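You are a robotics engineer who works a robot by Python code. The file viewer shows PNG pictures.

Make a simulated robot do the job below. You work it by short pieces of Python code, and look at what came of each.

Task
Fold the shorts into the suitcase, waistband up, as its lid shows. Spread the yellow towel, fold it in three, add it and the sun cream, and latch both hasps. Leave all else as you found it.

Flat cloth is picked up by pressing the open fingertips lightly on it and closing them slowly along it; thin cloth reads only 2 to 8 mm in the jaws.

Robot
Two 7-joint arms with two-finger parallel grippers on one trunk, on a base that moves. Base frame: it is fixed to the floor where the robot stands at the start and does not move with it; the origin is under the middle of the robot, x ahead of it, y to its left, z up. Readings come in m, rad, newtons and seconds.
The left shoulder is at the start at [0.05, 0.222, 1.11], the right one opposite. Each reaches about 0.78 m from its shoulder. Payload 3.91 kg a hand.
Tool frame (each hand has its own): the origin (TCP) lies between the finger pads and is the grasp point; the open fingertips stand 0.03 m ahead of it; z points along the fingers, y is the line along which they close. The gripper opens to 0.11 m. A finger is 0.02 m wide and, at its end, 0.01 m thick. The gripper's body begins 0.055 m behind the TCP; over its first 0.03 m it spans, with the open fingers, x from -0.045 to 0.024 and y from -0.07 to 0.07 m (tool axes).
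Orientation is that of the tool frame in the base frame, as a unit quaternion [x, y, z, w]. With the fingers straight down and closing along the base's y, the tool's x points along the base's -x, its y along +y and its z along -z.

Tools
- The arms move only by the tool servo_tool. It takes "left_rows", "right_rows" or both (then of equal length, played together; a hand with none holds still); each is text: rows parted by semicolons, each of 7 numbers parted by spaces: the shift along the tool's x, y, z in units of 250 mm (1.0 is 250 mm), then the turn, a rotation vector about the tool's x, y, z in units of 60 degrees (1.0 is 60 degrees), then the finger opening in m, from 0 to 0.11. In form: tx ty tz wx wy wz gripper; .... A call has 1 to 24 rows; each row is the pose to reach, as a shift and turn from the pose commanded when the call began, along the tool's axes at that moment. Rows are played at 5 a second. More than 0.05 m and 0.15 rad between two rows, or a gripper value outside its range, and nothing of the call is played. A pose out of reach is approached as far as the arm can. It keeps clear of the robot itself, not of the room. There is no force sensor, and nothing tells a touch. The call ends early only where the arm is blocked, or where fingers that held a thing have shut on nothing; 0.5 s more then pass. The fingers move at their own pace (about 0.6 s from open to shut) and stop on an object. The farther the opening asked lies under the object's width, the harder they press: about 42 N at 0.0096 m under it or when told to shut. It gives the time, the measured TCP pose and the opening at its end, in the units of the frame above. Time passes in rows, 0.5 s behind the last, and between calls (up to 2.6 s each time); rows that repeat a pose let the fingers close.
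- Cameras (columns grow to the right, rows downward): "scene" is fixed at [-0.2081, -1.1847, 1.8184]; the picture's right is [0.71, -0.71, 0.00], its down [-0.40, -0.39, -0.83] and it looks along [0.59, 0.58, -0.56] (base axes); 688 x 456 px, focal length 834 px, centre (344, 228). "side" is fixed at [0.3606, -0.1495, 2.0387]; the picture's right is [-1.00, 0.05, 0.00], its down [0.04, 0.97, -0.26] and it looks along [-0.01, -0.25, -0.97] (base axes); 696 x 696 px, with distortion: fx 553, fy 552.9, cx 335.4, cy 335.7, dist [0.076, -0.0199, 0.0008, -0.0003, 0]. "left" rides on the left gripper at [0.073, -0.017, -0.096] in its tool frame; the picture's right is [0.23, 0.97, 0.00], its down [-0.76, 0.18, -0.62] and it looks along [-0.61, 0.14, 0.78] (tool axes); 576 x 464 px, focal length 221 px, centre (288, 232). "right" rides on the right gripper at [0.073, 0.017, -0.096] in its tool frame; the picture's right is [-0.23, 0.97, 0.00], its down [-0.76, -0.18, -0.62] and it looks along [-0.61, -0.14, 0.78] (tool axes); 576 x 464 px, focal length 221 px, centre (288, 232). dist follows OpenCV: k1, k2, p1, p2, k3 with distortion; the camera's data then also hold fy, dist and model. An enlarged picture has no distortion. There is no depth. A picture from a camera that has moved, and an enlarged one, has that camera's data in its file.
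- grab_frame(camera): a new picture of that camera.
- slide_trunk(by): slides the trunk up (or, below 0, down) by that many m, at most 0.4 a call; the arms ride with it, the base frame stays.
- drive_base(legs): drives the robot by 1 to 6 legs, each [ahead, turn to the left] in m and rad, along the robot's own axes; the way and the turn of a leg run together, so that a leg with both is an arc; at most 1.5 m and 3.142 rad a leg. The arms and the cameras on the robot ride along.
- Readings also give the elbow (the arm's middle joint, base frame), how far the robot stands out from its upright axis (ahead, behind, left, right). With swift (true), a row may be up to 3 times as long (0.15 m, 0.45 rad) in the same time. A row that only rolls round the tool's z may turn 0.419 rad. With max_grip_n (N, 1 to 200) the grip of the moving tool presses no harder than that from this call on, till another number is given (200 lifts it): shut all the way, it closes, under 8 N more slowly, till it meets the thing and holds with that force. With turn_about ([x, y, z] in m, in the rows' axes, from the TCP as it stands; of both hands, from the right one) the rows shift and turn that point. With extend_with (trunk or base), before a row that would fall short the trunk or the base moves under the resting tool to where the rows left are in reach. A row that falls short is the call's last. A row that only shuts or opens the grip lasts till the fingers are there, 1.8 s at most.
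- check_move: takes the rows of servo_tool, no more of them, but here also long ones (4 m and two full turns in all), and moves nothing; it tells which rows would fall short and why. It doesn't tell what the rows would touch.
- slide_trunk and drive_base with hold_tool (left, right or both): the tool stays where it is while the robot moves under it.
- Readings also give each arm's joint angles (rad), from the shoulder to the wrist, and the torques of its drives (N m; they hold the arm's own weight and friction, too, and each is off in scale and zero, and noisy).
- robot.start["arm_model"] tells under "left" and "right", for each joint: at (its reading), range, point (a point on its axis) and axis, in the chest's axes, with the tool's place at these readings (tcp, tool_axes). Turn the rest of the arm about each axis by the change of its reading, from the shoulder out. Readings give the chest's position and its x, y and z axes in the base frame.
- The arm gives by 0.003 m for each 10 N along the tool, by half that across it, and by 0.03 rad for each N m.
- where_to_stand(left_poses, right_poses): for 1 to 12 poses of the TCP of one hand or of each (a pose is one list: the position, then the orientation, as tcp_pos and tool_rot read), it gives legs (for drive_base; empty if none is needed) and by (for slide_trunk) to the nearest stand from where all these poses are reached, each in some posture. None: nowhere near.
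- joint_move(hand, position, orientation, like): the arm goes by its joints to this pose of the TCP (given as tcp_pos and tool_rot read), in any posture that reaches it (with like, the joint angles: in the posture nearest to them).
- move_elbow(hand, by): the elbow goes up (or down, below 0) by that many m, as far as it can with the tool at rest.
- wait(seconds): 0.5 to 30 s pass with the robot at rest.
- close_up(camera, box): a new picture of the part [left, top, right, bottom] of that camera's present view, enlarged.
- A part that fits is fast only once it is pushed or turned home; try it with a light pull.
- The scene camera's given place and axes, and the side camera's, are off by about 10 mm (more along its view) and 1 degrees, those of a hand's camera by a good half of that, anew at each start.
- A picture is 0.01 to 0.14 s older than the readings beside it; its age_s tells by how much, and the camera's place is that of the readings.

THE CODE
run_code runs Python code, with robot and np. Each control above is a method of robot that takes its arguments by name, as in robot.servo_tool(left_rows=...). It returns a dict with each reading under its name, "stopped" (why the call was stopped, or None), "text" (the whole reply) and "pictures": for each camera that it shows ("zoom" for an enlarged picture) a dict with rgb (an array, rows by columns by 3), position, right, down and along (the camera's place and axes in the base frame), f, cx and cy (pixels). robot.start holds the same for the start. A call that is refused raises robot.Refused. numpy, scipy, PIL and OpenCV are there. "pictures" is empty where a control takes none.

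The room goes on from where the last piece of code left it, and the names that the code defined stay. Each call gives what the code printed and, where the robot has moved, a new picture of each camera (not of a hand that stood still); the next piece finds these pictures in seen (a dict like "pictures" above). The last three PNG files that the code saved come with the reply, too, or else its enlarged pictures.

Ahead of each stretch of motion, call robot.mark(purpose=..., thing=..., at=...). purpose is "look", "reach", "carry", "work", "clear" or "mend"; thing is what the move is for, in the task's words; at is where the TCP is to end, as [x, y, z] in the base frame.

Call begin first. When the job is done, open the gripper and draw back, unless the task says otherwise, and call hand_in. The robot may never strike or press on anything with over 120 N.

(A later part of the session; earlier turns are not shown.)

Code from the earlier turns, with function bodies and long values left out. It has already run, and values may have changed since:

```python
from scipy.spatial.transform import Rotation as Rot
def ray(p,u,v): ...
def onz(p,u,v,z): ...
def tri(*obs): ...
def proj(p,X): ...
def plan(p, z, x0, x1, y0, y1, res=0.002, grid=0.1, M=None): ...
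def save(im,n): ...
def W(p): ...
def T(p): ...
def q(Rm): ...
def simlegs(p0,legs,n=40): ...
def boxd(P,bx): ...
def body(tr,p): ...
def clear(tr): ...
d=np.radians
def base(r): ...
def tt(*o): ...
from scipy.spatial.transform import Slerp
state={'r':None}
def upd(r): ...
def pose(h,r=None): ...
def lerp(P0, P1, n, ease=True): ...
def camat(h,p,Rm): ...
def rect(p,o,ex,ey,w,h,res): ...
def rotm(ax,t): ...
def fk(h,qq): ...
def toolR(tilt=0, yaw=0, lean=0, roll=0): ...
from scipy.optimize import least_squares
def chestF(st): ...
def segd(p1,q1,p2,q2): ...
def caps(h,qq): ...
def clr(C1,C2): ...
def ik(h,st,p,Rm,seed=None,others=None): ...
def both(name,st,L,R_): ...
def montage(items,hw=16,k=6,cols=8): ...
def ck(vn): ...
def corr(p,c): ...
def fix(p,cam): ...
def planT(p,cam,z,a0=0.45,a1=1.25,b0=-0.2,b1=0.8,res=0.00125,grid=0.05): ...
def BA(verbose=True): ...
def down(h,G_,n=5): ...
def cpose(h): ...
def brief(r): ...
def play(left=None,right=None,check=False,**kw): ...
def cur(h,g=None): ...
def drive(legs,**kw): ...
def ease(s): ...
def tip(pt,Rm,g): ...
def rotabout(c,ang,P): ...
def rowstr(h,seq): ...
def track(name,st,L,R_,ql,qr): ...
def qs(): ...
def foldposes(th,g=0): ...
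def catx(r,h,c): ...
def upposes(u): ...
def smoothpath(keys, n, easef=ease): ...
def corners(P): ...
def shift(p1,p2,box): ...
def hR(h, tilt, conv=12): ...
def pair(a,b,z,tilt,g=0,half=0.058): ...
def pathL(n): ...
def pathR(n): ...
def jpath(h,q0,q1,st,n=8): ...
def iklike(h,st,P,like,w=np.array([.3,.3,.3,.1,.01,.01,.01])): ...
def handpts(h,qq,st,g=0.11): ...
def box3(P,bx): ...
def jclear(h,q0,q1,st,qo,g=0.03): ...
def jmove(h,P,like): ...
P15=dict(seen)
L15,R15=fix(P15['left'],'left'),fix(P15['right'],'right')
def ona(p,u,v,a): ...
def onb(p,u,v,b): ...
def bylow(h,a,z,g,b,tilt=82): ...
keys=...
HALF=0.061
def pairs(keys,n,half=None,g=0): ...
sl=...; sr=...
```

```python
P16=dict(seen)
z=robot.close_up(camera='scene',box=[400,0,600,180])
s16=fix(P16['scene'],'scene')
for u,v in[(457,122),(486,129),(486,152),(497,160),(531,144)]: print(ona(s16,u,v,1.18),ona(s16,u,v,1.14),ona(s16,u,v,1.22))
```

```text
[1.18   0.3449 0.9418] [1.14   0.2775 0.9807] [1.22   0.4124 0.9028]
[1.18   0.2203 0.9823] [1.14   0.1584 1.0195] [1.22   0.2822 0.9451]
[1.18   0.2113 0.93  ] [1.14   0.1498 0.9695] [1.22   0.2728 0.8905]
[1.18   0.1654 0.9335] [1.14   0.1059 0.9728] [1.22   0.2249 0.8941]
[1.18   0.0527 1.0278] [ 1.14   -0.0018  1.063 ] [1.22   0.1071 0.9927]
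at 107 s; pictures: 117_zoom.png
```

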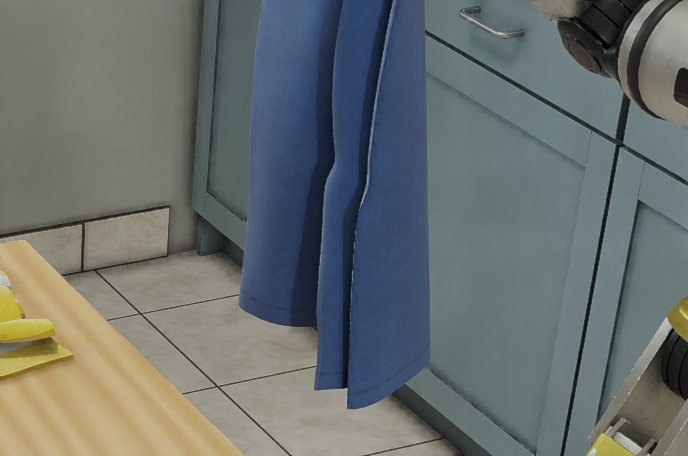

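```python
def solve_legs(target,s1_=0.1,s3=0.08,th0=1.1):
    b0=base(state['r'])
    def mk(x): return [[s1_,x[0]],[x[1],0],[s3,((target[2]-b0[2]-x[0])+np.pi)%(2*np.pi)-np.pi]]
    r=least_squares(lambda x:simlegs(b0,mk(x))[-1][:2]-np.array(target[:2]),[th0,0.4]);return mk(r.x)
legs=solve_legs((1.43,-0.275,d(180)));tr=simlegs(base(state['r']),legs);print(legs,tr[40::40],clear(tr))
robot.mark(purpose='carry',thing='shorts',at=list(W([0.94,-0.21,1.43])))
r=drive(legs)
```

```text
[[0.1, np.float64(1.2232570900126127)], [np.float64(0.44917273059659), 0], [0.08, np.float64(-1.2370901643815153)]] [[ 1.6382  0.1929  4.3787]
 [ 1.4911 -0.2315  4.3787]
 [ 1.43   -0.275   3.1416]] {'lid': 0.278, 'table': 0.002, 't2': 0.917, 'mop': 1.719, 'cab': 0.114, 'behind': 1.732}
t 116.6 stopped: None | base [ 1.4315 -0.2917  3.1804] chest z 1.1105
  left [ 0.9494 -0.3827  1.4284] z [-0.934  0.188 -0.304] x [-0.177 -0.982 -0.066] w 0.0065 q [2.672, 0.449, -1.778, 1.421, 1.607, -1.093, -0.625] elbow [ 1.267 -0.635  1.355]
  right [ 0.9464 -0.2465  1.4279] z [-0.925 -0.227 -0.305] x [-0.216  0.974 -0.069] w 0.0069 q [2.456, 0.435, -1.442, 1.419, 1.353, -1.332, -0.6] elbow [1.197 0.027 1.327]
at 117 s; pictures: scene, right, left, side
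```

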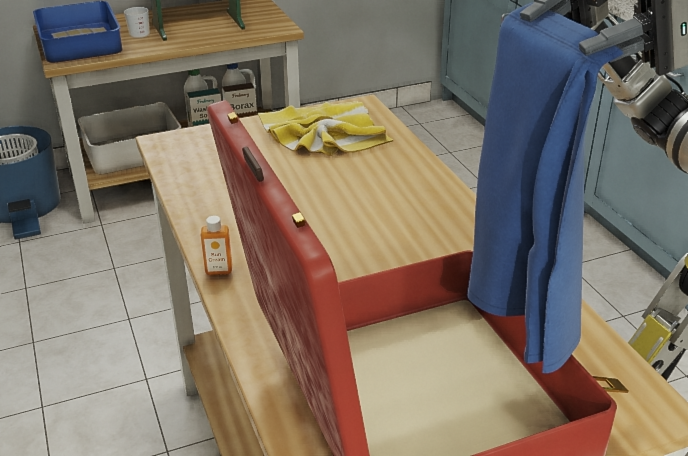

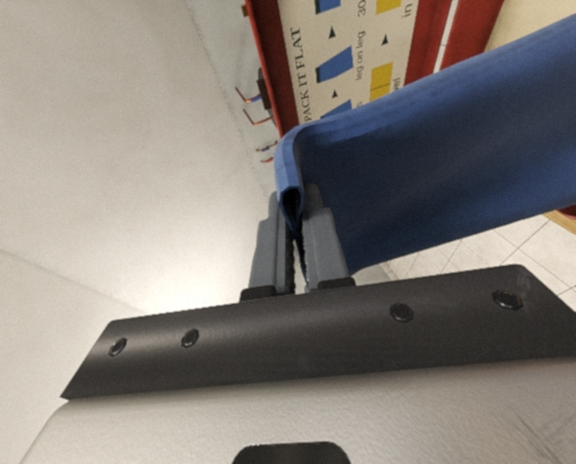

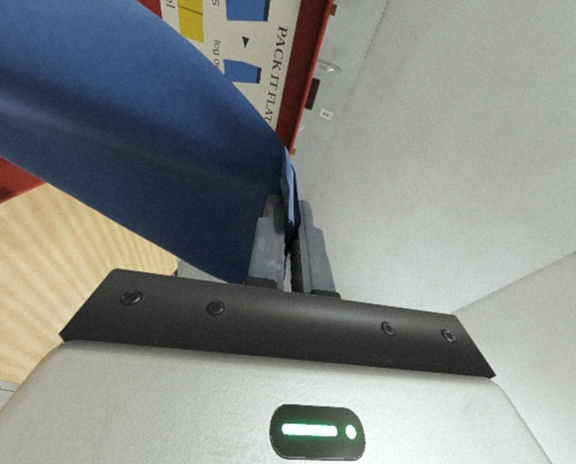

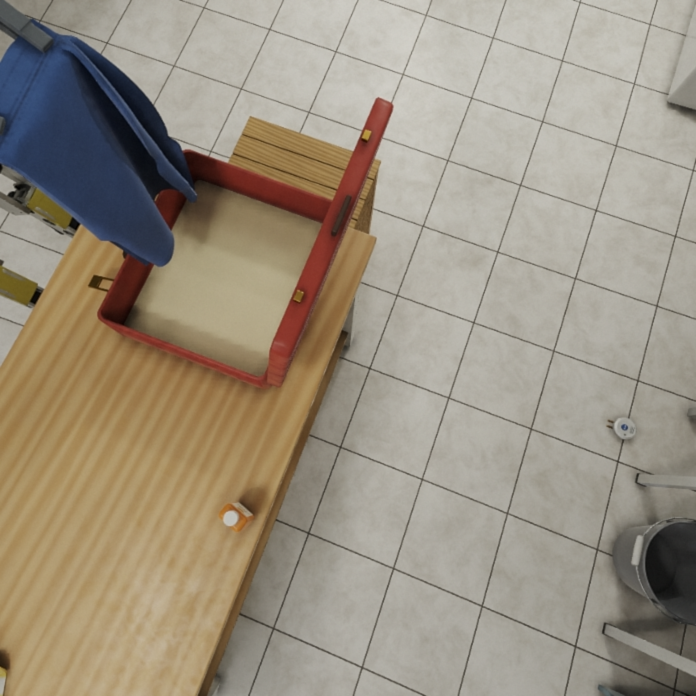

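```python
def pairS(a,b,z,tilt,skew,psi,g=0,half=None):
    nrm=np.array([np.cos(d(psi)),0,-np.sin(d(psi))]);Rs=rotm(nrm,-d(skew));c=np.array([a,b,z]);hf=half or HALF
    return tip(c+Rs@np.array([0,-hf,0]),Rs@hR('left',tilt),g),tip(c+Rs@np.array([0,hf,0]),Rs@hR('right',tilt),g)
def pairsS(keys,n):
    out=[pairS(*v) for v in smoothpath(keys,n)];return [o[0] for o in out],[o[1] for o in out]
def midtip():
    return np.mean([cur(h)[0]+0.03*cur(h)[1][:,2] for h in('left','right')],0)
m=midtip();print(m)
sl,sr=pairsS([(0,[*m,72,0,0]),(0.45,[0.80,-0.295,1.405,78,5,0]),(1,[0.69,-0.285,1.335,82,10,0])],13)
if play(sl,sr,check=True):
    robot.mark(purpose='carry',thing='shorts',at=list(W(sr[-1][0])))
    r=play(sl,sr)
```

```text
[ 0.92   -0.3152  1.419 ]
every row is in reach
t 124.0 stopped: None | base [ 1.4314 -0.2917  3.1804] chest z 1.1104
  left [ 0.7193 -0.3496  1.351 ] z [-0.969  0.18  -0.172] x [-0.205 -0.968  0.144] w 0.0065 q [2.143, -0.012, -1.787, 0.534, 1.461, -0.654, -1.155] elbow [ 1.139 -0.504  1.268]
  right [ 0.7192 -0.2178  1.3273] z [-0.968 -0.231 -0.099] x [-0.208  0.958 -0.197] w 0.0069 q [2.018, 0.323, -1.539, 0.97, 0.972, -0.689, -0.579] elbow [ 1.113 -0.008  1.236]
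at 124 s; pictures: scene, right, left, side
```

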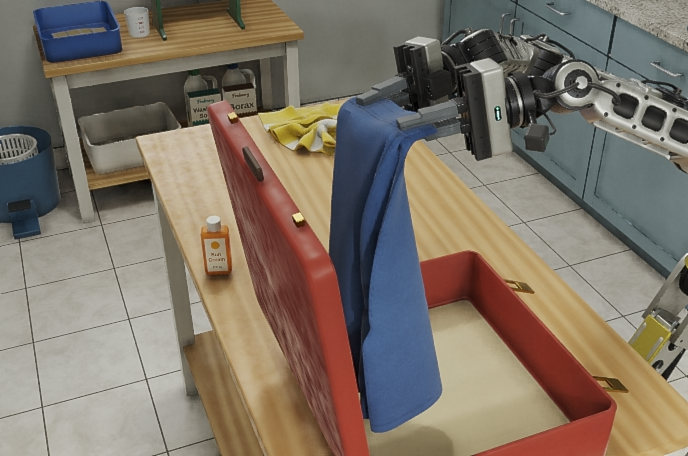

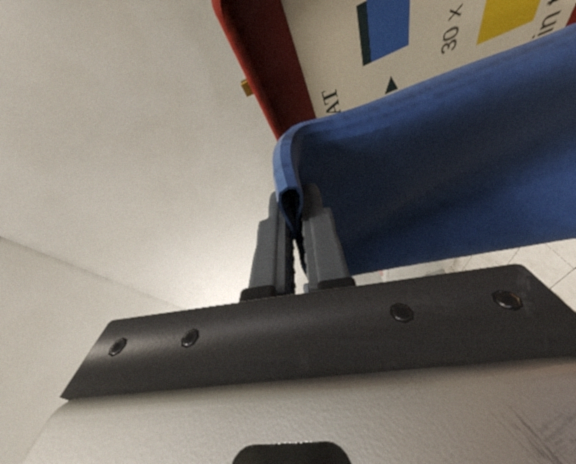

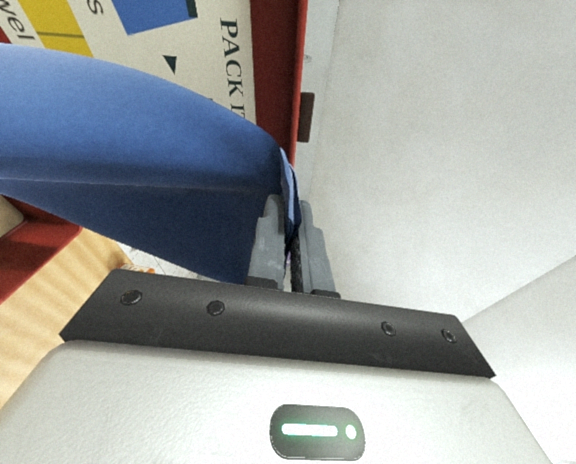

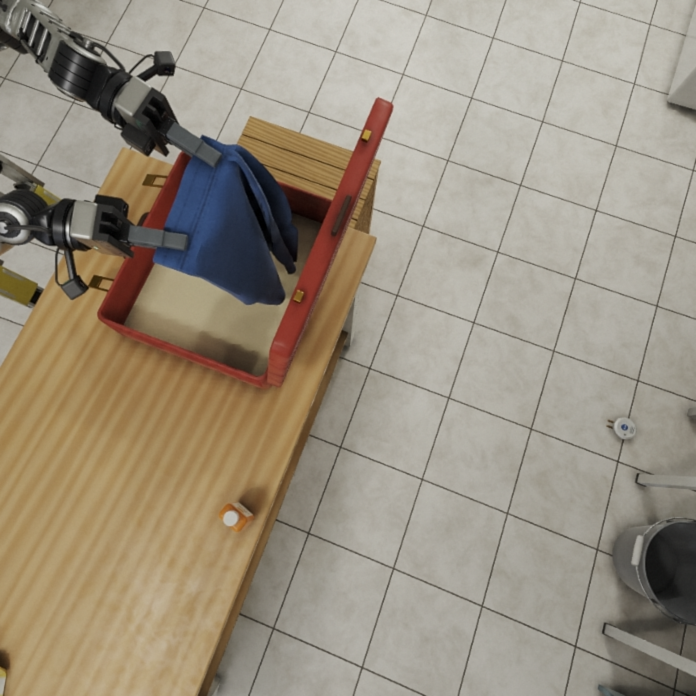

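```python
P17=dict(seen)
z=robot.close_up(camera='scene',box=[290,220,490,456])
z=robot.close_up(camera='side',box=[140,120,350,330])
sd17=fix(P17['side'],'side');sc17=fix(P17['scene'],'scene')
for u,v in[(280,304),(247,303),(291,272),(297,255)]: print(T(onz(sd17,u,v,0.9)))
for u,v in[(441,392),(375,431),(365,400)]: print(T(onz(sc17,u,v,0.9)))
```

```text
[ 0.6269 -0.3044  0.9   ]
[ 0.6941 -0.2817  0.9   ]
[ 0.6318 -0.3811  0.9   ]
[ 0.634  -0.4228  0.9   ]
[ 0.7604 -0.376   0.9   ]
[ 0.6356 -0.4088  0.9   ]
[ 0.6468 -0.3467  0.9   ]
at 127 s; pictures: 123_zoom.png, 124_zoom.png
```

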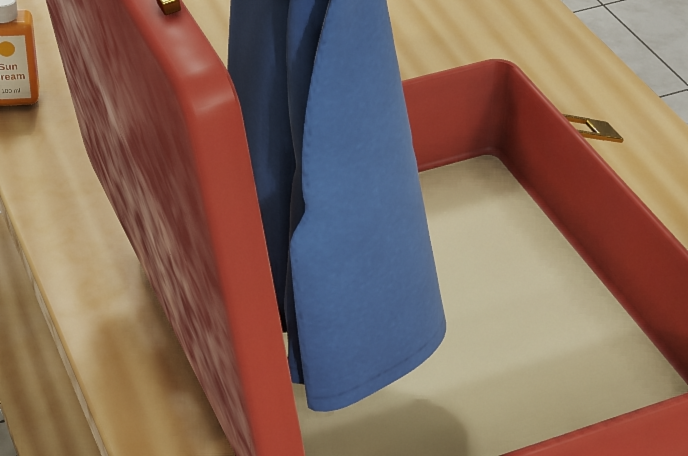

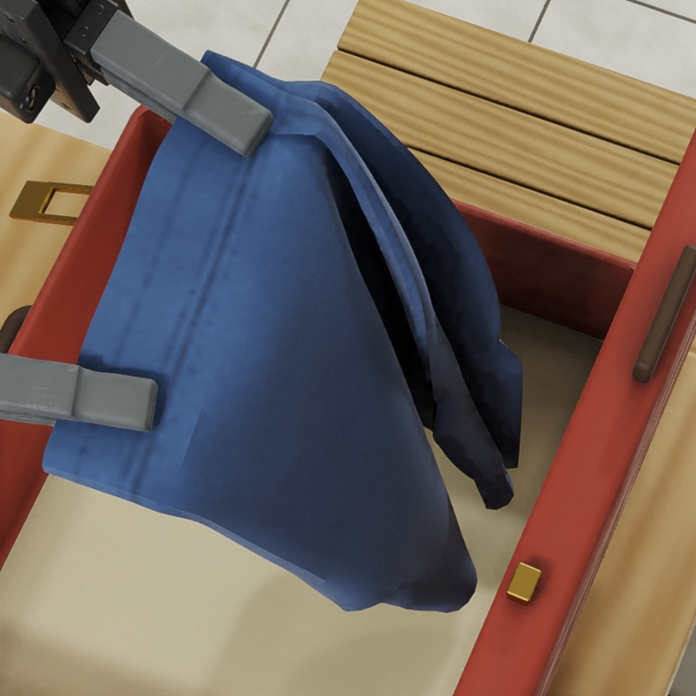

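```python
sl,sr=pairsS([(0,[0.69,-0.285,1.335,82,10,0]),(0.14,[0.69,-0.285,1.295,82,9,0]),(0.3,[0.735,-0.283,1.262,80,7,10]),(0.58,[0.83,-0.28,1.195,78,5,25]),(0.8,[0.90,-0.278,1.135,76,4,30]),(1,[0.945,-0.278,1.085,75,3,30])],22)
if play(sl,sr,check=True):
    robot.mark(purpose='work',thing='shorts (lay the legs in the suitcase)',at=list(W(sr[-1][0])))
    r=play(sl,sr)
```

```text
every row is in reach
t 132.3 stopped: None | base [ 1.4314 -0.2917  3.1804] chest z 1.1104
  left [ 0.9754 -0.3438  1.0953] z [-0.952  0.171 -0.255] x [-0.174 -0.985 -0.009] w 0.0065 q [2.238, 0.424, -2.054, 2.295, 0.538, -1.306, 0.466] elbow [ 1.172 -0.634  1.275]
  right [ 0.9718 -0.2106  1.0898] z [-0.94  -0.24  -0.241] x [-0.223  0.97  -0.1  ] w 0.0068 q [1.801, 0.827, -1.695, 2.424, 0.368, -1.353, 0.138] elbow [1.156 0.123 1.157]
at 133 s; pictures: scene, right, left, side
```

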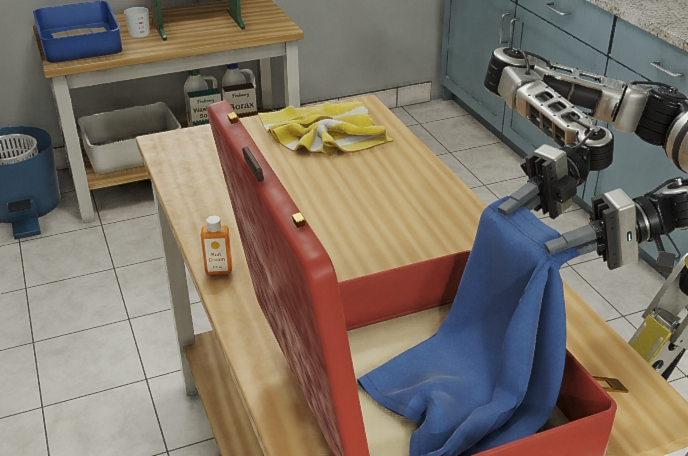

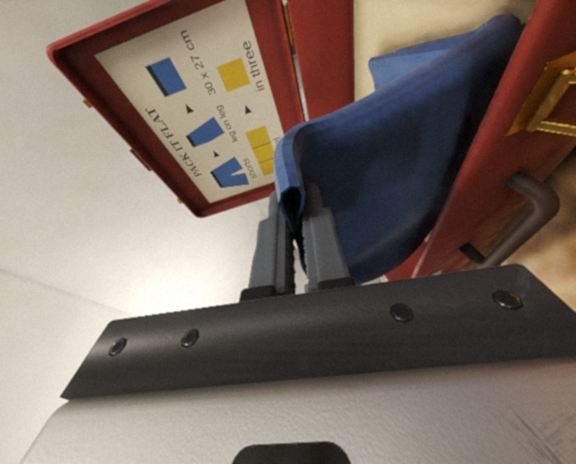

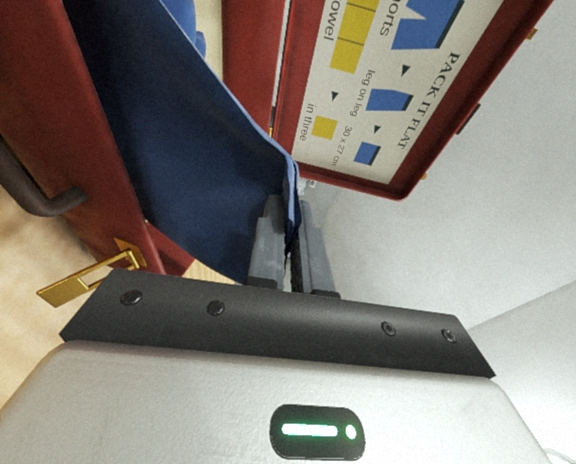

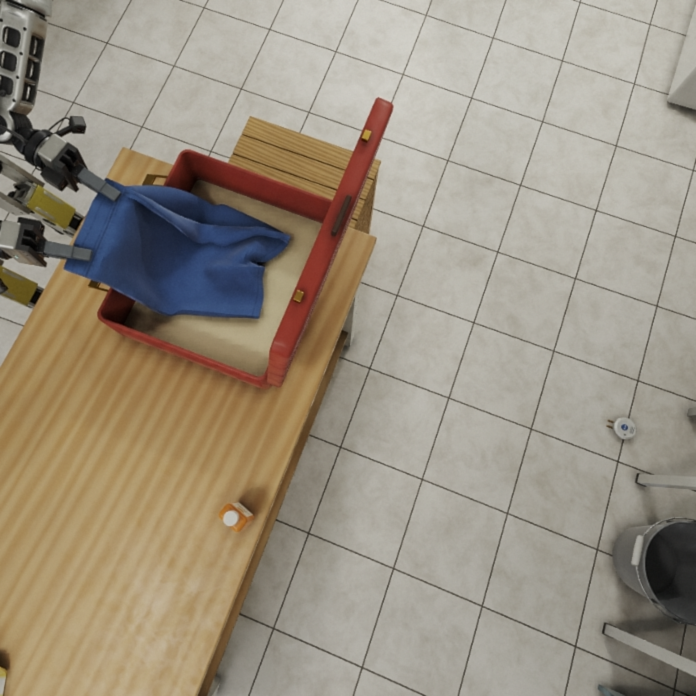

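```python
P18=dict(seen)
z1=robot.close_up(camera='scene',box=[340,260,620,456])['pictures']['zoom']
z=robot.close_up(camera='side',box=[100,150,330,380])['pictures']['zoom']
save(z1['rgb'],'a.png');save(z['rgb'],'b.png');save(planT(z,'side',0.865,0.55,1.0,-0.58,-0.1,0.0007),'c.png')
```

```text
at 133 s; pictures: a.png, b.png, c.png
```

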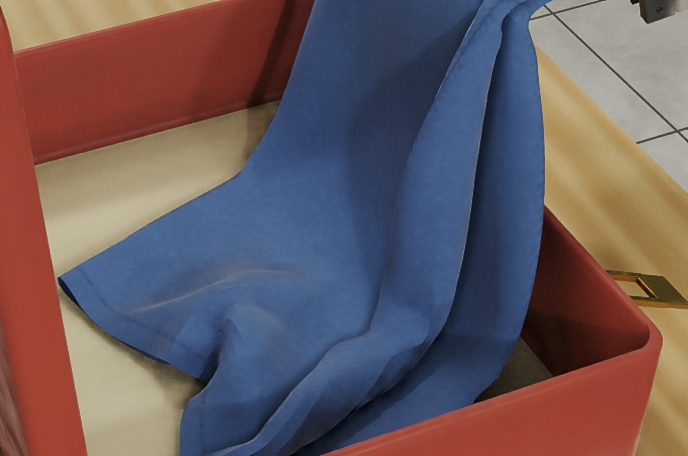

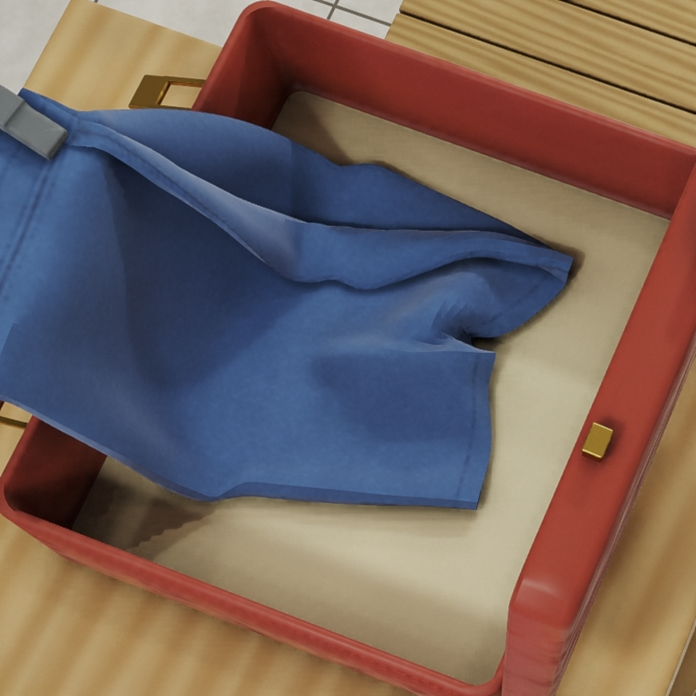

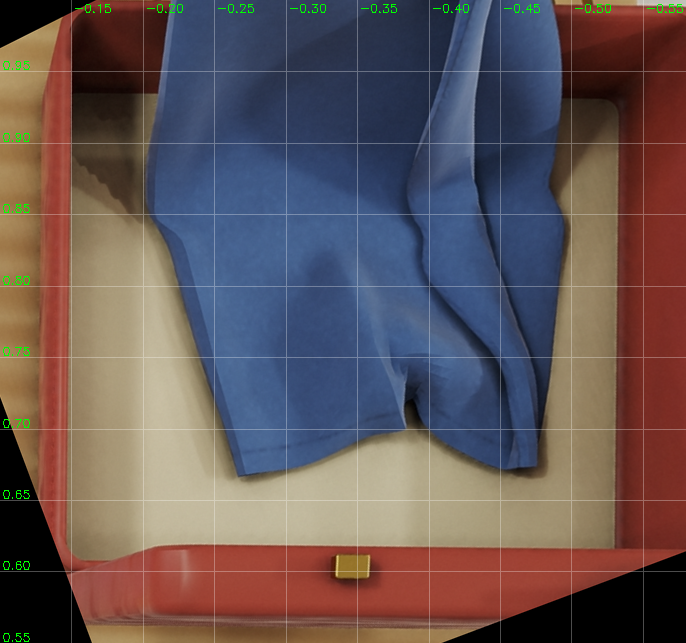

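```python
sl,sr=pairsS([(0,[0.945,-0.278,1.085,75,3,30]),(0.45,[1.0,-0.258,1.04,62,0,50]),(1,[1.055,-0.235,0.995,50,-2,75])],11)
if play(sl,sr,check=True):
    robot.mark(purpose='mend',thing='shorts (spread the rucked legs)',at=list(W(sr[-1][0])))
    r=play(sl,sr)
    z1=robot.close_up(camera='scene',box=[340,240,640,456])['pictures']['zoom']
    z=robot.close_up(camera='side',box=[70,140,330,400])['pictures']['zoom']
    save(z1['rgb'],'a.png');save(z['rgb'],'b.png')
```

```text
right hand would fall short: row 4, 5, 6, 7, 8, 9, 10, 11 (row 4: joint 4 at its end (1 is at the shoulder); short by 0.013 m and 0.035 rad; the last pose is in reach with the trunk moved by -0.15 m; with extend_with the robot looks for a place from which the rows are in reach)
at 133 s; pictures: scene, side
```

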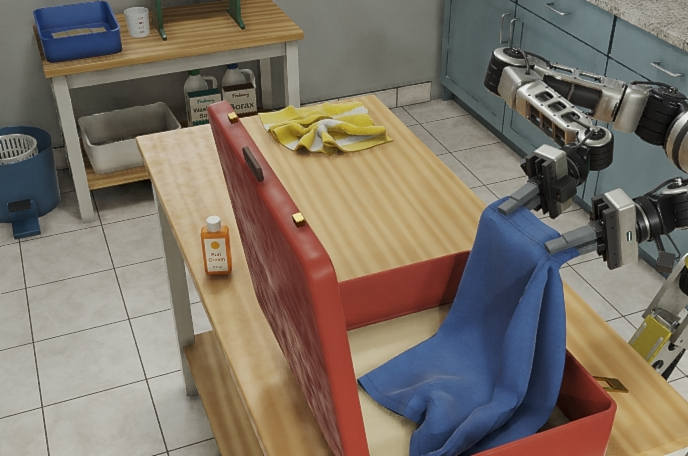

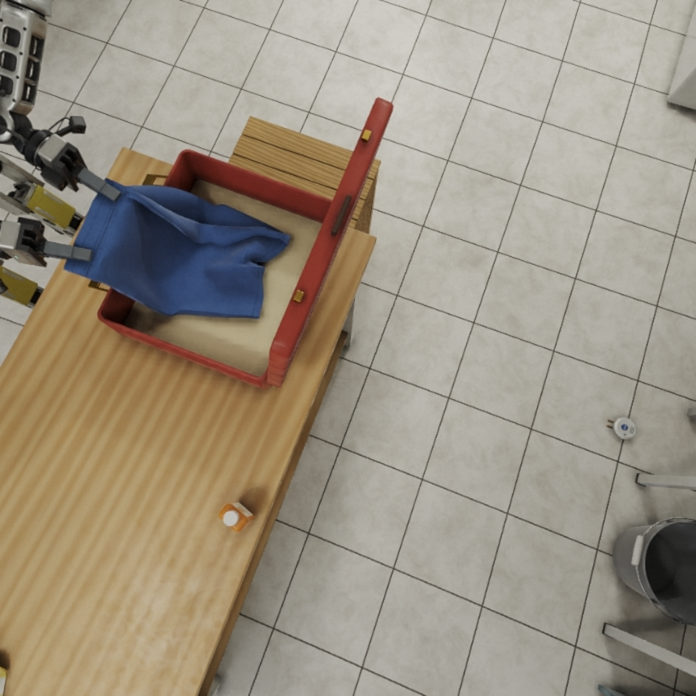

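```python
sl,sr=pairsS([(0,[0.945,-0.278,1.085,75,3,30]),(0.45,[0.985,-0.262,1.035,42,0,50]),(1,[1.05,-0.238,0.985,12,-2,75])],12)
if play(sl,sr,check=True):
    robot.mark(purpose='mend',thing='shorts (spread the rucked legs)',at=list(W(sr[-1][0])))
    r=play(sl,sr)
    z1=robot.close_up(camera='scene',box=[340,240,640,456])['pictures']['zoom']
    z=robot.close_up(camera='side',box=[70,140,330,400])['pictures']['zoom']
    save(z1['rgb'],'a.png');save(z['rgb'],'b.png')
```

```text
every row is in reach
t 135.6 stopped: None | base [ 1.4314 -0.2917  3.1804] chest z 1.1108
  left [ 1.0532 -0.3053  1.013 ] z [-0.196  0.226 -0.954] x [-0.082 -0.973 -0.214] w 0.0065 q [2.1, 0.4, -1.834, 1.976, 1.824, -1.103, -0.143] elbow [ 1.15  -0.625  1.248]
  right [ 1.0581 -0.1727  1.014 ] z [-0.209 -0.191 -0.959] x [-0.006  0.981 -0.194] w 0.007 q [1.878, 0.908, -1.583, 2.22, 1.693, -1.405, -0.188] elbow [1.176 0.141 1.171]
at 136 s; pictures: scene, right, left, side, a.png, b.png
```

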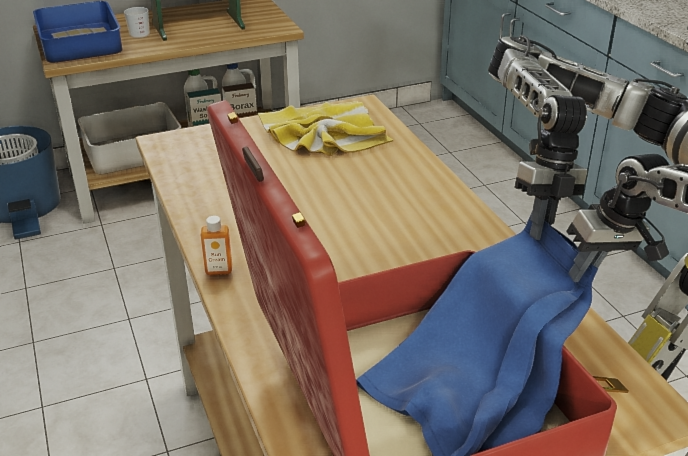

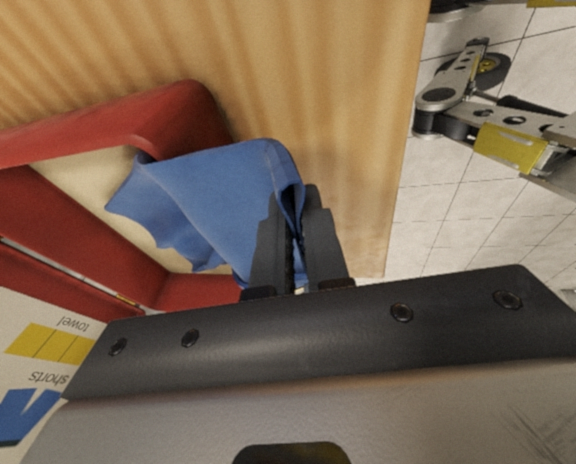

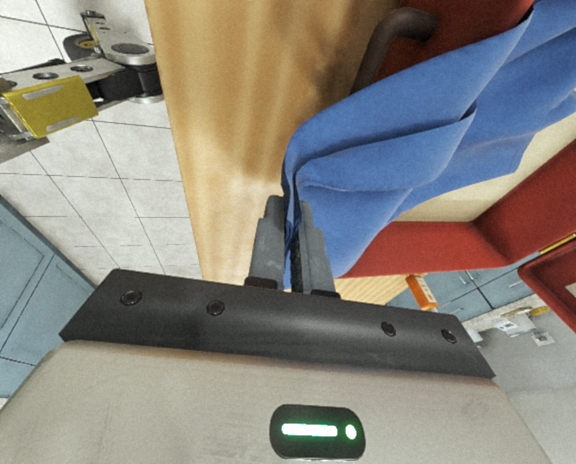

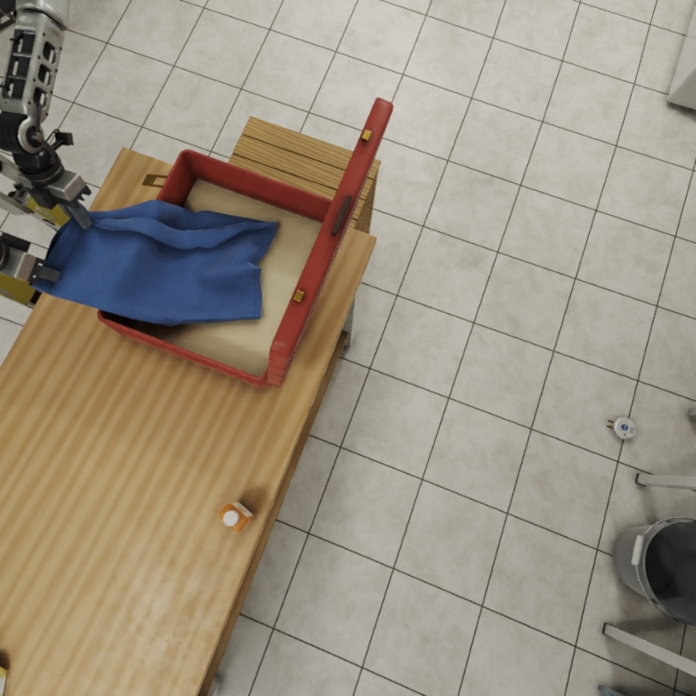

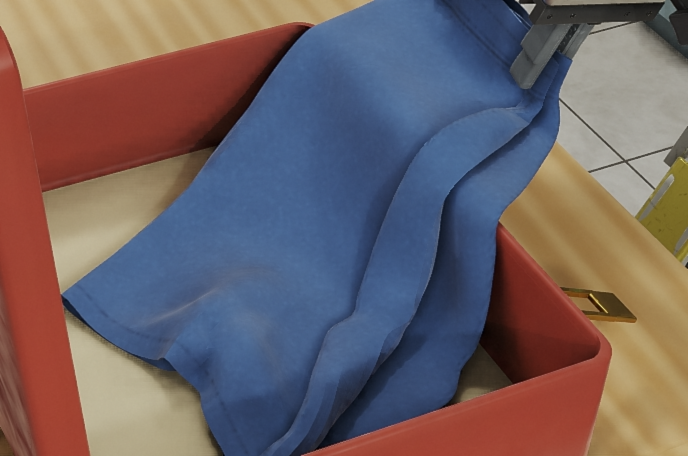

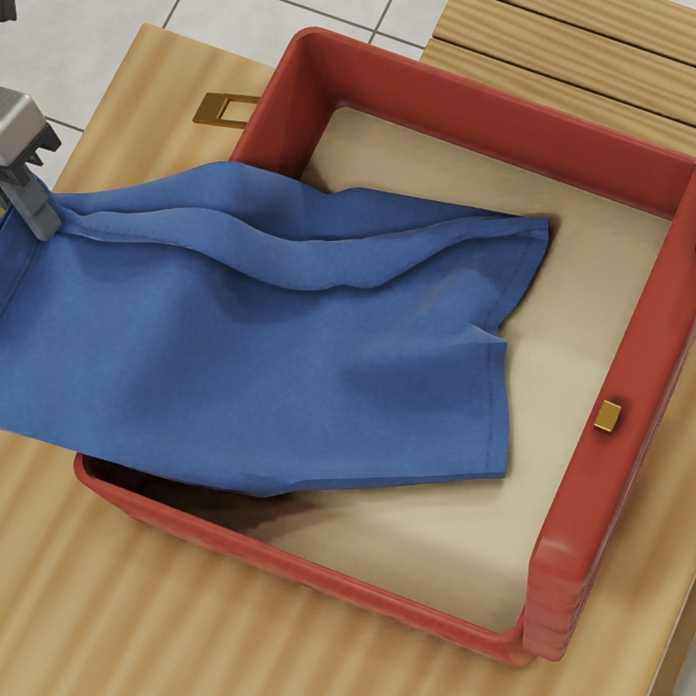

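```python
P19=dict(seen)
def fixz(p,cam):
    # enlarged pictures share the camera's mount error
    return fix(p,cam)
Zs,Zc=fixz(z,'side'),fixz(z1,'scene')
print('kink',tt((Zs,337,285),(Zc,330,330)),'flank edge mid',tt((Zs,290,291),(Zc,357,300)))
print('inner hem corner',tt((Zs,505,472),(Zc,62,294)),'ruck',tt((Zs,506,344),(Zc,163,358)))
print('outer corner',T(onz(Zs,548,218,0.87)),'outer kink',T(onz(Zs,350,188,0.87)),'crotch',T(onz(Zs,270,496,0.88)))
for u,v in[(400,281),(440,250),(480,236),(520,231)]: print(T(onz(Zs,u,v,0.885)))
save(planT(z,'side',0.875,0.55,1.1,-0.58,-0.1,0.0007),'c.png')
```

```text
kink (array([ 0.8507, -0.3733,  0.8607]), [0.0112, 0.0112]) flank edge mid (array([ 0.8855, -0.354 ,  0.8614]), [0.0112, 0.0112])
inner hem corner (array([ 0.664 , -0.2709,  0.869 ]), [0.0005, 0.0005]) ruck (array([ 0.7017, -0.3704,  0.8811]), [0.0004, 0.0004])
outer corner [ 0.7154 -0.4931  0.87  ] outer kink [ 0.8853 -0.4596  0.87  ] crotch [ 0.8304 -0.1834  0.88  ]
[ 0.8052 -0.3902  0.885 ]
[ 0.785  -0.4277  0.885 ]
[ 0.7585 -0.4513  0.885 ]
[ 0.7288 -0.4673  0.885 ]
at 136 s; pictures: c.png
```

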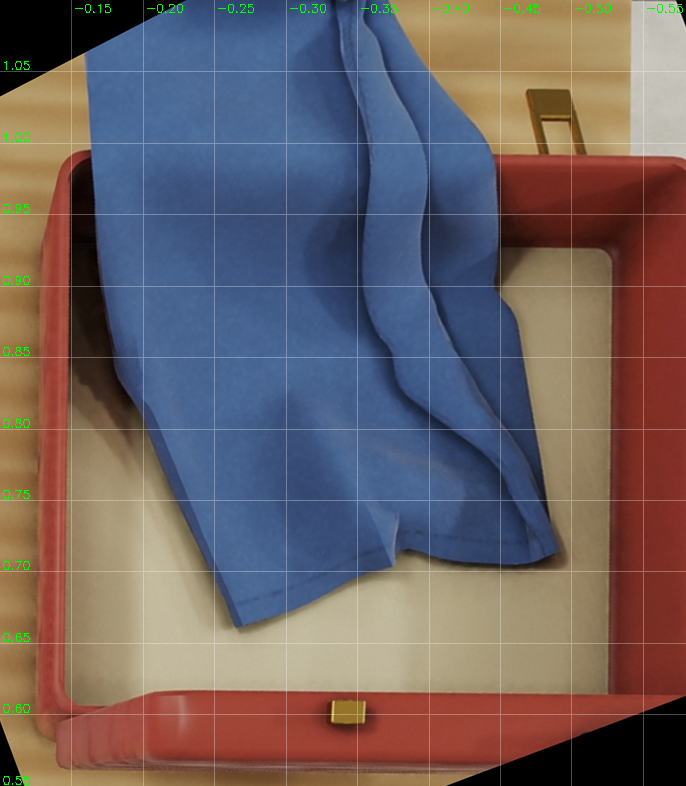

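```python
LW=cur('left');tl0=LW[0]+0.03*LW[1][:,2];print(tl0)
Rsw=toolR(17,0,0,0)
sl=[tip(tl0+np.array([0.006,0,0]),LW[1],0.02),tip(tl0+np.array([0.012,0,0.002]),LW[1],0.036),tip(tl0+np.array([0.016,-0.006,0.03]),LW[1],0.036)]
sl_=Slerp([0,1],Rot.from_matrix([LW[1],Rsw]));n=12
pts=smoothpath([(0,tl0+np.array([0.016,-0.006,0.03])),(0.15,tl0+np.array([0.01,-0.02,0.06])),(0.65,[0.88,-0.35,1.01]),(1,[0.818,-0.345,0.925])],n,lambda s:s)
for i,p in enumerate(pts):
    s=max(0,i)/(n-1);sl.append(tip(p,sl_(s).as_matrix(),0.036*max(0,1-max(0,i-1)/6)))
if play(sl,check=True):
    robot.mark(purpose='mend',thing='shorts (turned-over edge)',at=list(W(sl[-1][0])))
    r=play(sl,swift=True)
```

```text
[ 1.0479 -0.299   0.9844]
every row is in reach
t 139.6 stopped: None | base [ 1.4314 -0.2917  3.1804] chest z 1.1104
  left [ 0.8264 -0.344   0.9539] z [-0.294 -0.003 -0.956] x [-0.956  0.004  0.294] w 0.0 q [1.744, 0.084, -1.829, 0.949, 1.63, -1.272, -2.309] elbow [ 1.097 -0.535  1.157]
  right [ 1.0582 -0.1722  1.0146] z [-0.212 -0.191 -0.958] x [-0.006  0.981 -0.194] w 0.007 q [1.88, 0.908, -1.581, 2.22, 1.695, -1.407, -0.188] elbow [1.177 0.141 1.171]
at 140 s; pictures: scene, left, side
```

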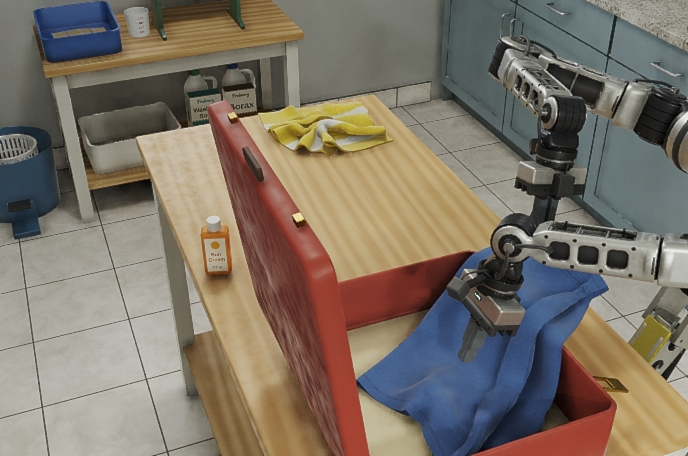

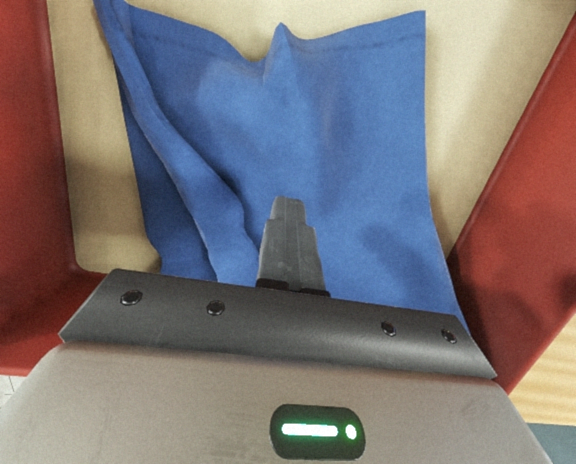

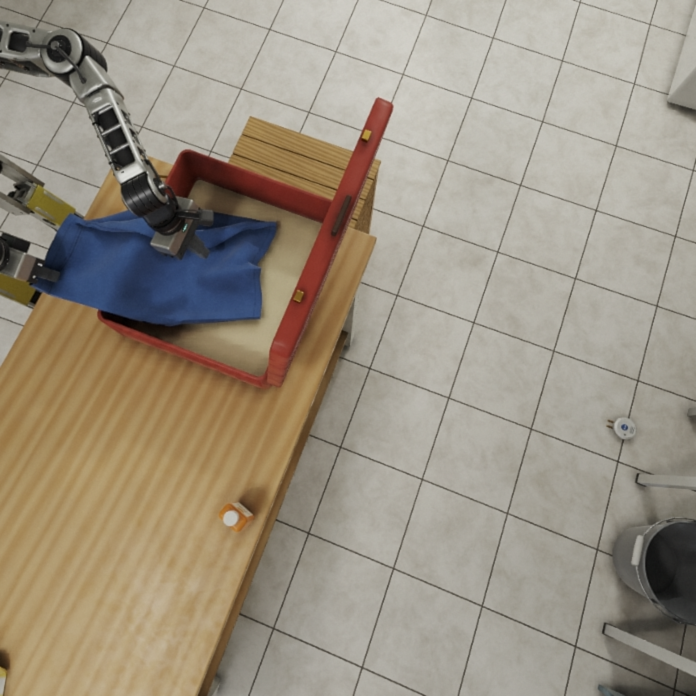

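```python
P20=dict(seen);L20=fix(P20['left'],'left')
print('kink',tt((L20,244,215),(Zs,337,285)),tt((L20,236,192),(Zs,375,289)))
def bodyok(seq,wall=-0.538):
    m=9
    for P in seq:
        c=corners(P);c=c[c[:,2]<0.962]
        if len(c): m=min(m,c[:,1].min()-wall,0.938-c[:,0].max(),-0.142-c[:,1].max())
    return m
ks=[(0.818,-0.346,0.90,0),(0.818,-0.350,0.878,0),(0.818,-0.362,0.871,0),(0.818,-0.382,0.871,0),(0.818,-0.404,0.872,0),(0.818,-0.426,0.873,-2),(0.817,-0.447,0.875,-5),(0.816,-0.465,0.880,-8),(0.814,-0.478,0.892,-10),(0.81,-0.478,0.92,-10),(0.80,-0.465,0.945,-8)]
sl=[tip(k[:3],toolR(17,0,k[3]),0) for k in ks];print(bodyok(sl))
if bodyok(sl)>0.008 and play(sl,check=True):
    robot.mark(purpose='mend',thing='shorts (turned-over edge)',at=list(W(sl[-3][0])))
    r=play(sl)
```

```text
kink (array([ 0.8481, -0.3726,  0.8775]), [0.0077, 0.0077]) (array([ 0.8262, -0.384 ,  0.8667]), [0.003, 0.003])
0.013162984092794039
every row is in reach
t 142.3 stopped: None | base [ 1.4314 -0.2917  3.1804] chest z 1.1099
  left [ 0.8086 -0.4604  0.9739] z [-0.296 -0.133 -0.946] x [-0.955  0.046  0.293] w 0.0 q [1.803, 0.267, -1.89, 0.984, 1.606, -1.328, -2.489] elbow [ 1.109 -0.59   1.171]
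  right [ 1.0581 -0.1723  1.0145] z [-0.212 -0.191 -0.958] x [-0.006  0.981 -0.194] w 0.007 q [1.881, 0.908, -1.581, 2.22, 1.696, -1.407, -0.19] elbow [1.177 0.141 1.17 ]
at 143 s; pictures: scene, left, side
```

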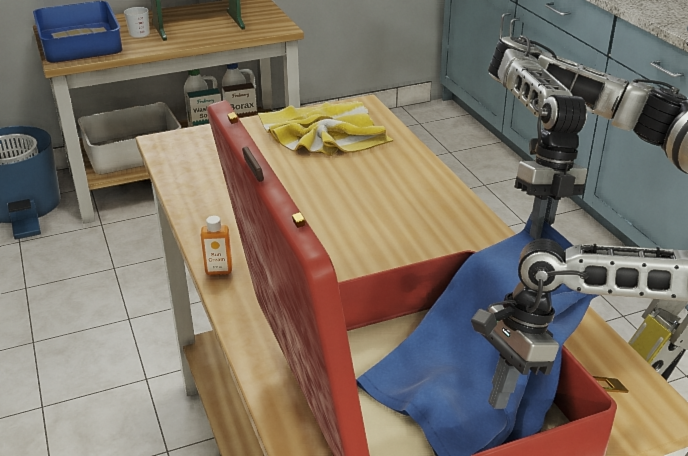

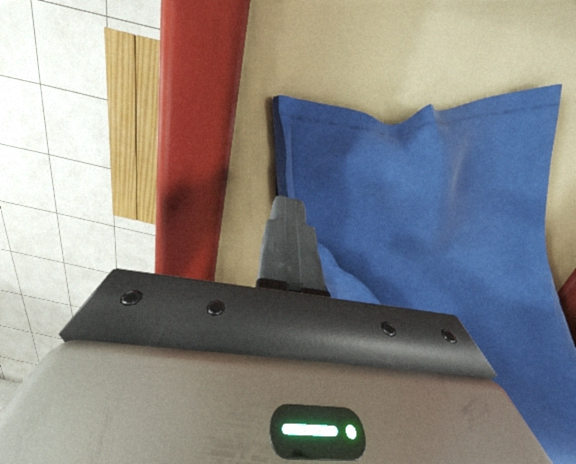

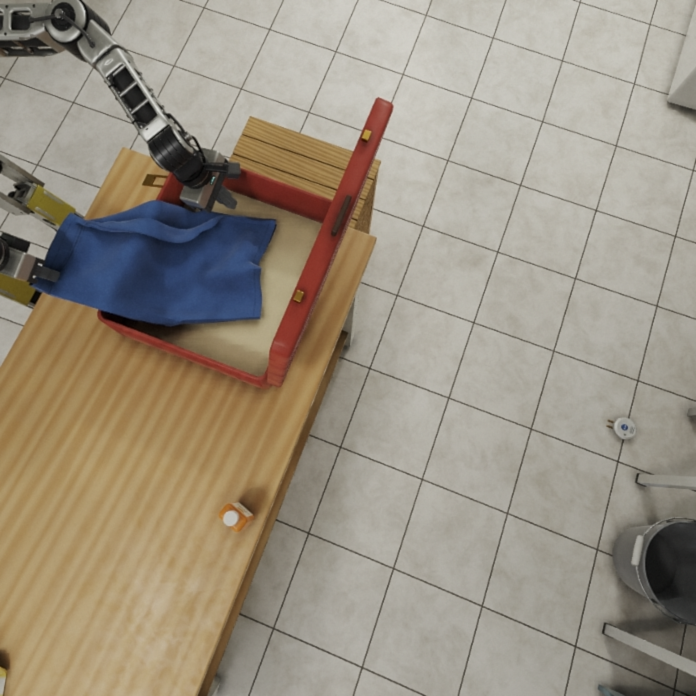

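```python
P21=dict(seen)
z1=robot.close_up(camera='scene',box=[340,240,640,456])['pictures']['zoom']
z=robot.close_up(camera='side',box=[40,140,300,400])['pictures']['zoom']
save(z1['rgb'],'a.png');save(z['rgb'],'b.png');save(np.hstack([planT(z,'side',0.875,0.6,1.1,-0.58,-0.1,0.0007),planT(P21['left'],'left',0.868,0.6,1.1,-0.58,-0.1,0.0007)]),'c.png')
```

```text
at 143 s; pictures: a.png, b.png, c.png
```

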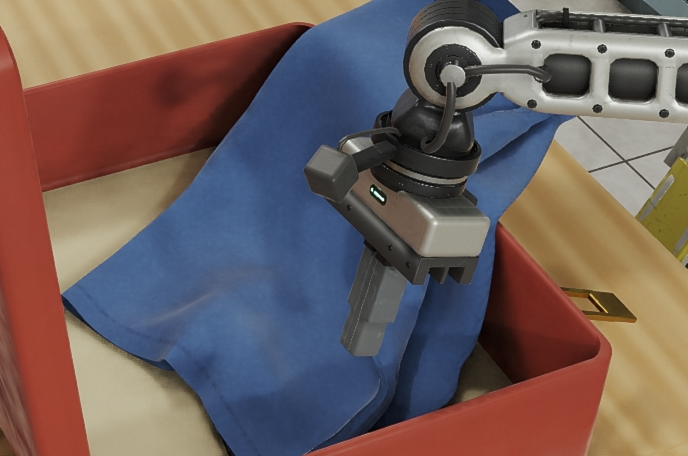

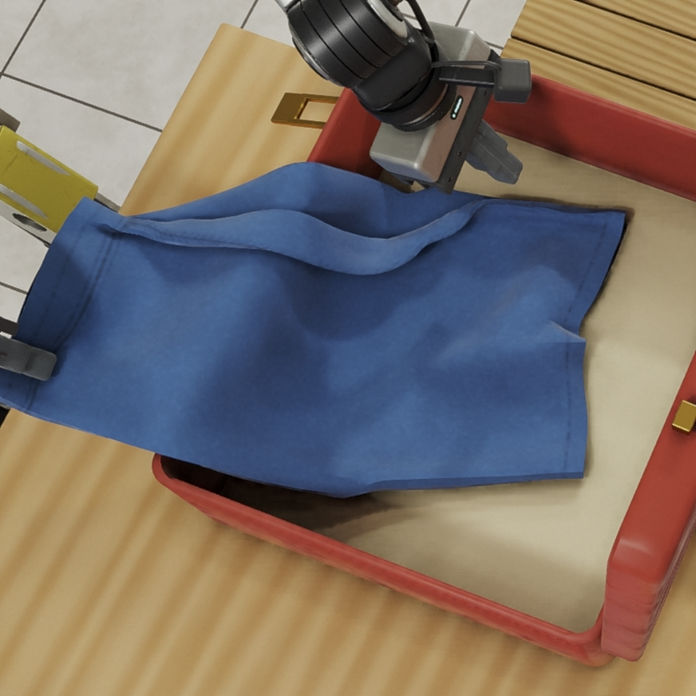

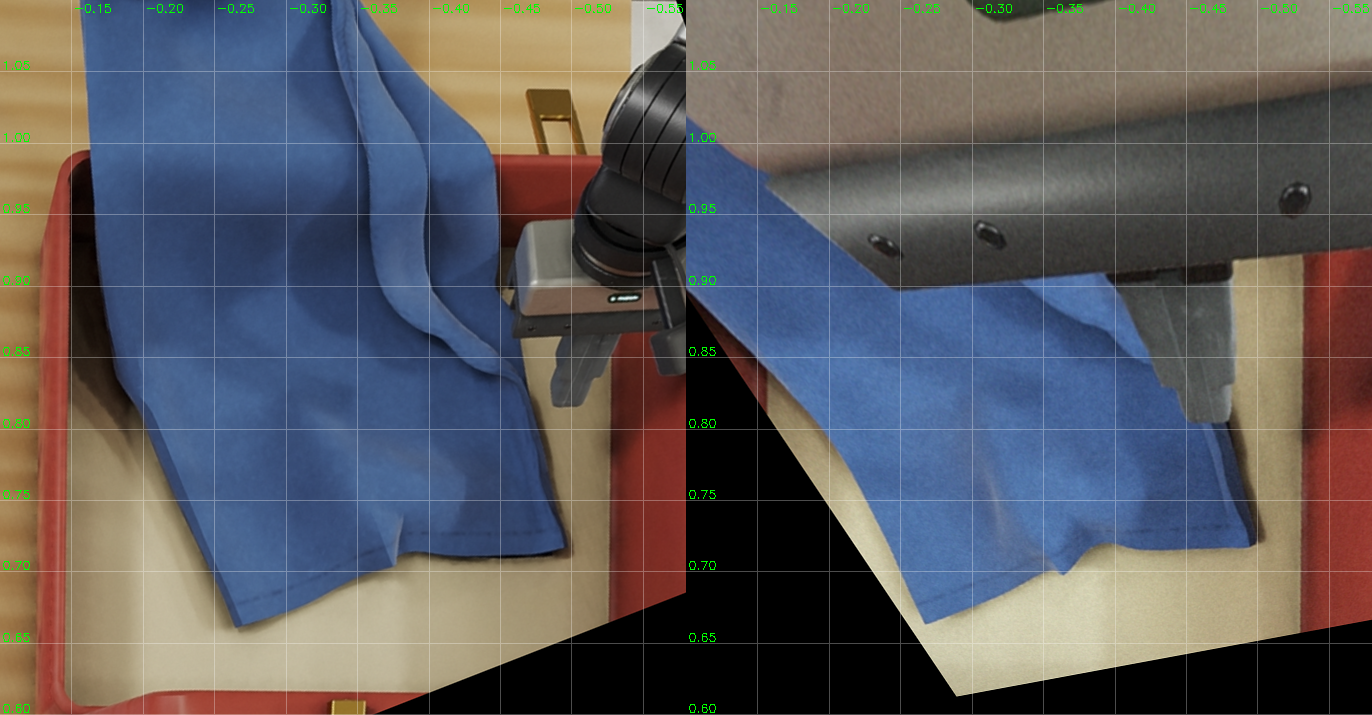

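```python
ks=[(0,[0.80,-0.465,0.945,17,-8]),(0.12,[0.83,-0.42,0.985,12,-5]),(0.27,[0.895,-0.325,0.995,4,0]),(0.36,[0.919,-0.293,0.968,0,0]),(0.42,[0.919,-0.300,0.947,0,0]),(0.55,[0.919,-0.34,0.946,0,0]),(0.8,[0.917,-0.415,0.945,0,0]),(0.88,[0.917,-0.432,0.96,0,0]),(1,[0.93,-0.435,1.01,0,0])]
sl=[tip(v[:3],toolR(v[3],0,v[4]),0) for v in smoothpath(ks,20,lambda s:s)]
print(bodyok(sl),max(np.linalg.norm(sl[i+1][0]-sl[i][0]) for i in range(19)))
if play(sl,check=True):
    robot.mark(purpose='mend',thing='shorts (turned-over edge)',at=list(W(sl[-3][0])))
    r=play(sl,swift=True)
    z1=robot.close_up(camera='scene',box=[400,200,660,420])['pictures']['zoom']
    z=robot.close_up(camera='side',box=[20,140,290,410])['pictures']['zoom']
    save(z1['rgb'],'a.png');save(z['rgb'],'b.png')
```

```text
9 0.040556566317327555
every row is in reach
t 147.0 stopped: None | base [ 1.4314 -0.2917  3.1804] chest z 1.1113
  left [ 0.9301 -0.4345  1.0401] z [-0.004 -0.001 -1.   ] x [-1.     0.006  0.004] w 0.0 q [1.941, 0.438, -1.756, 1.344, 1.899, -1.621, -2.302] elbow [ 1.136 -0.637  1.208]
  right [ 1.0579 -0.1721  1.0143] z [-0.209 -0.191 -0.959] x [-0.006  0.981 -0.194] w 0.007 q [1.878, 0.909, -1.583, 2.222, 1.691, -1.405, -0.188] elbow [1.177 0.141 1.171]
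at 147 s; pictures: scene, left, side, a.png, b.png
```

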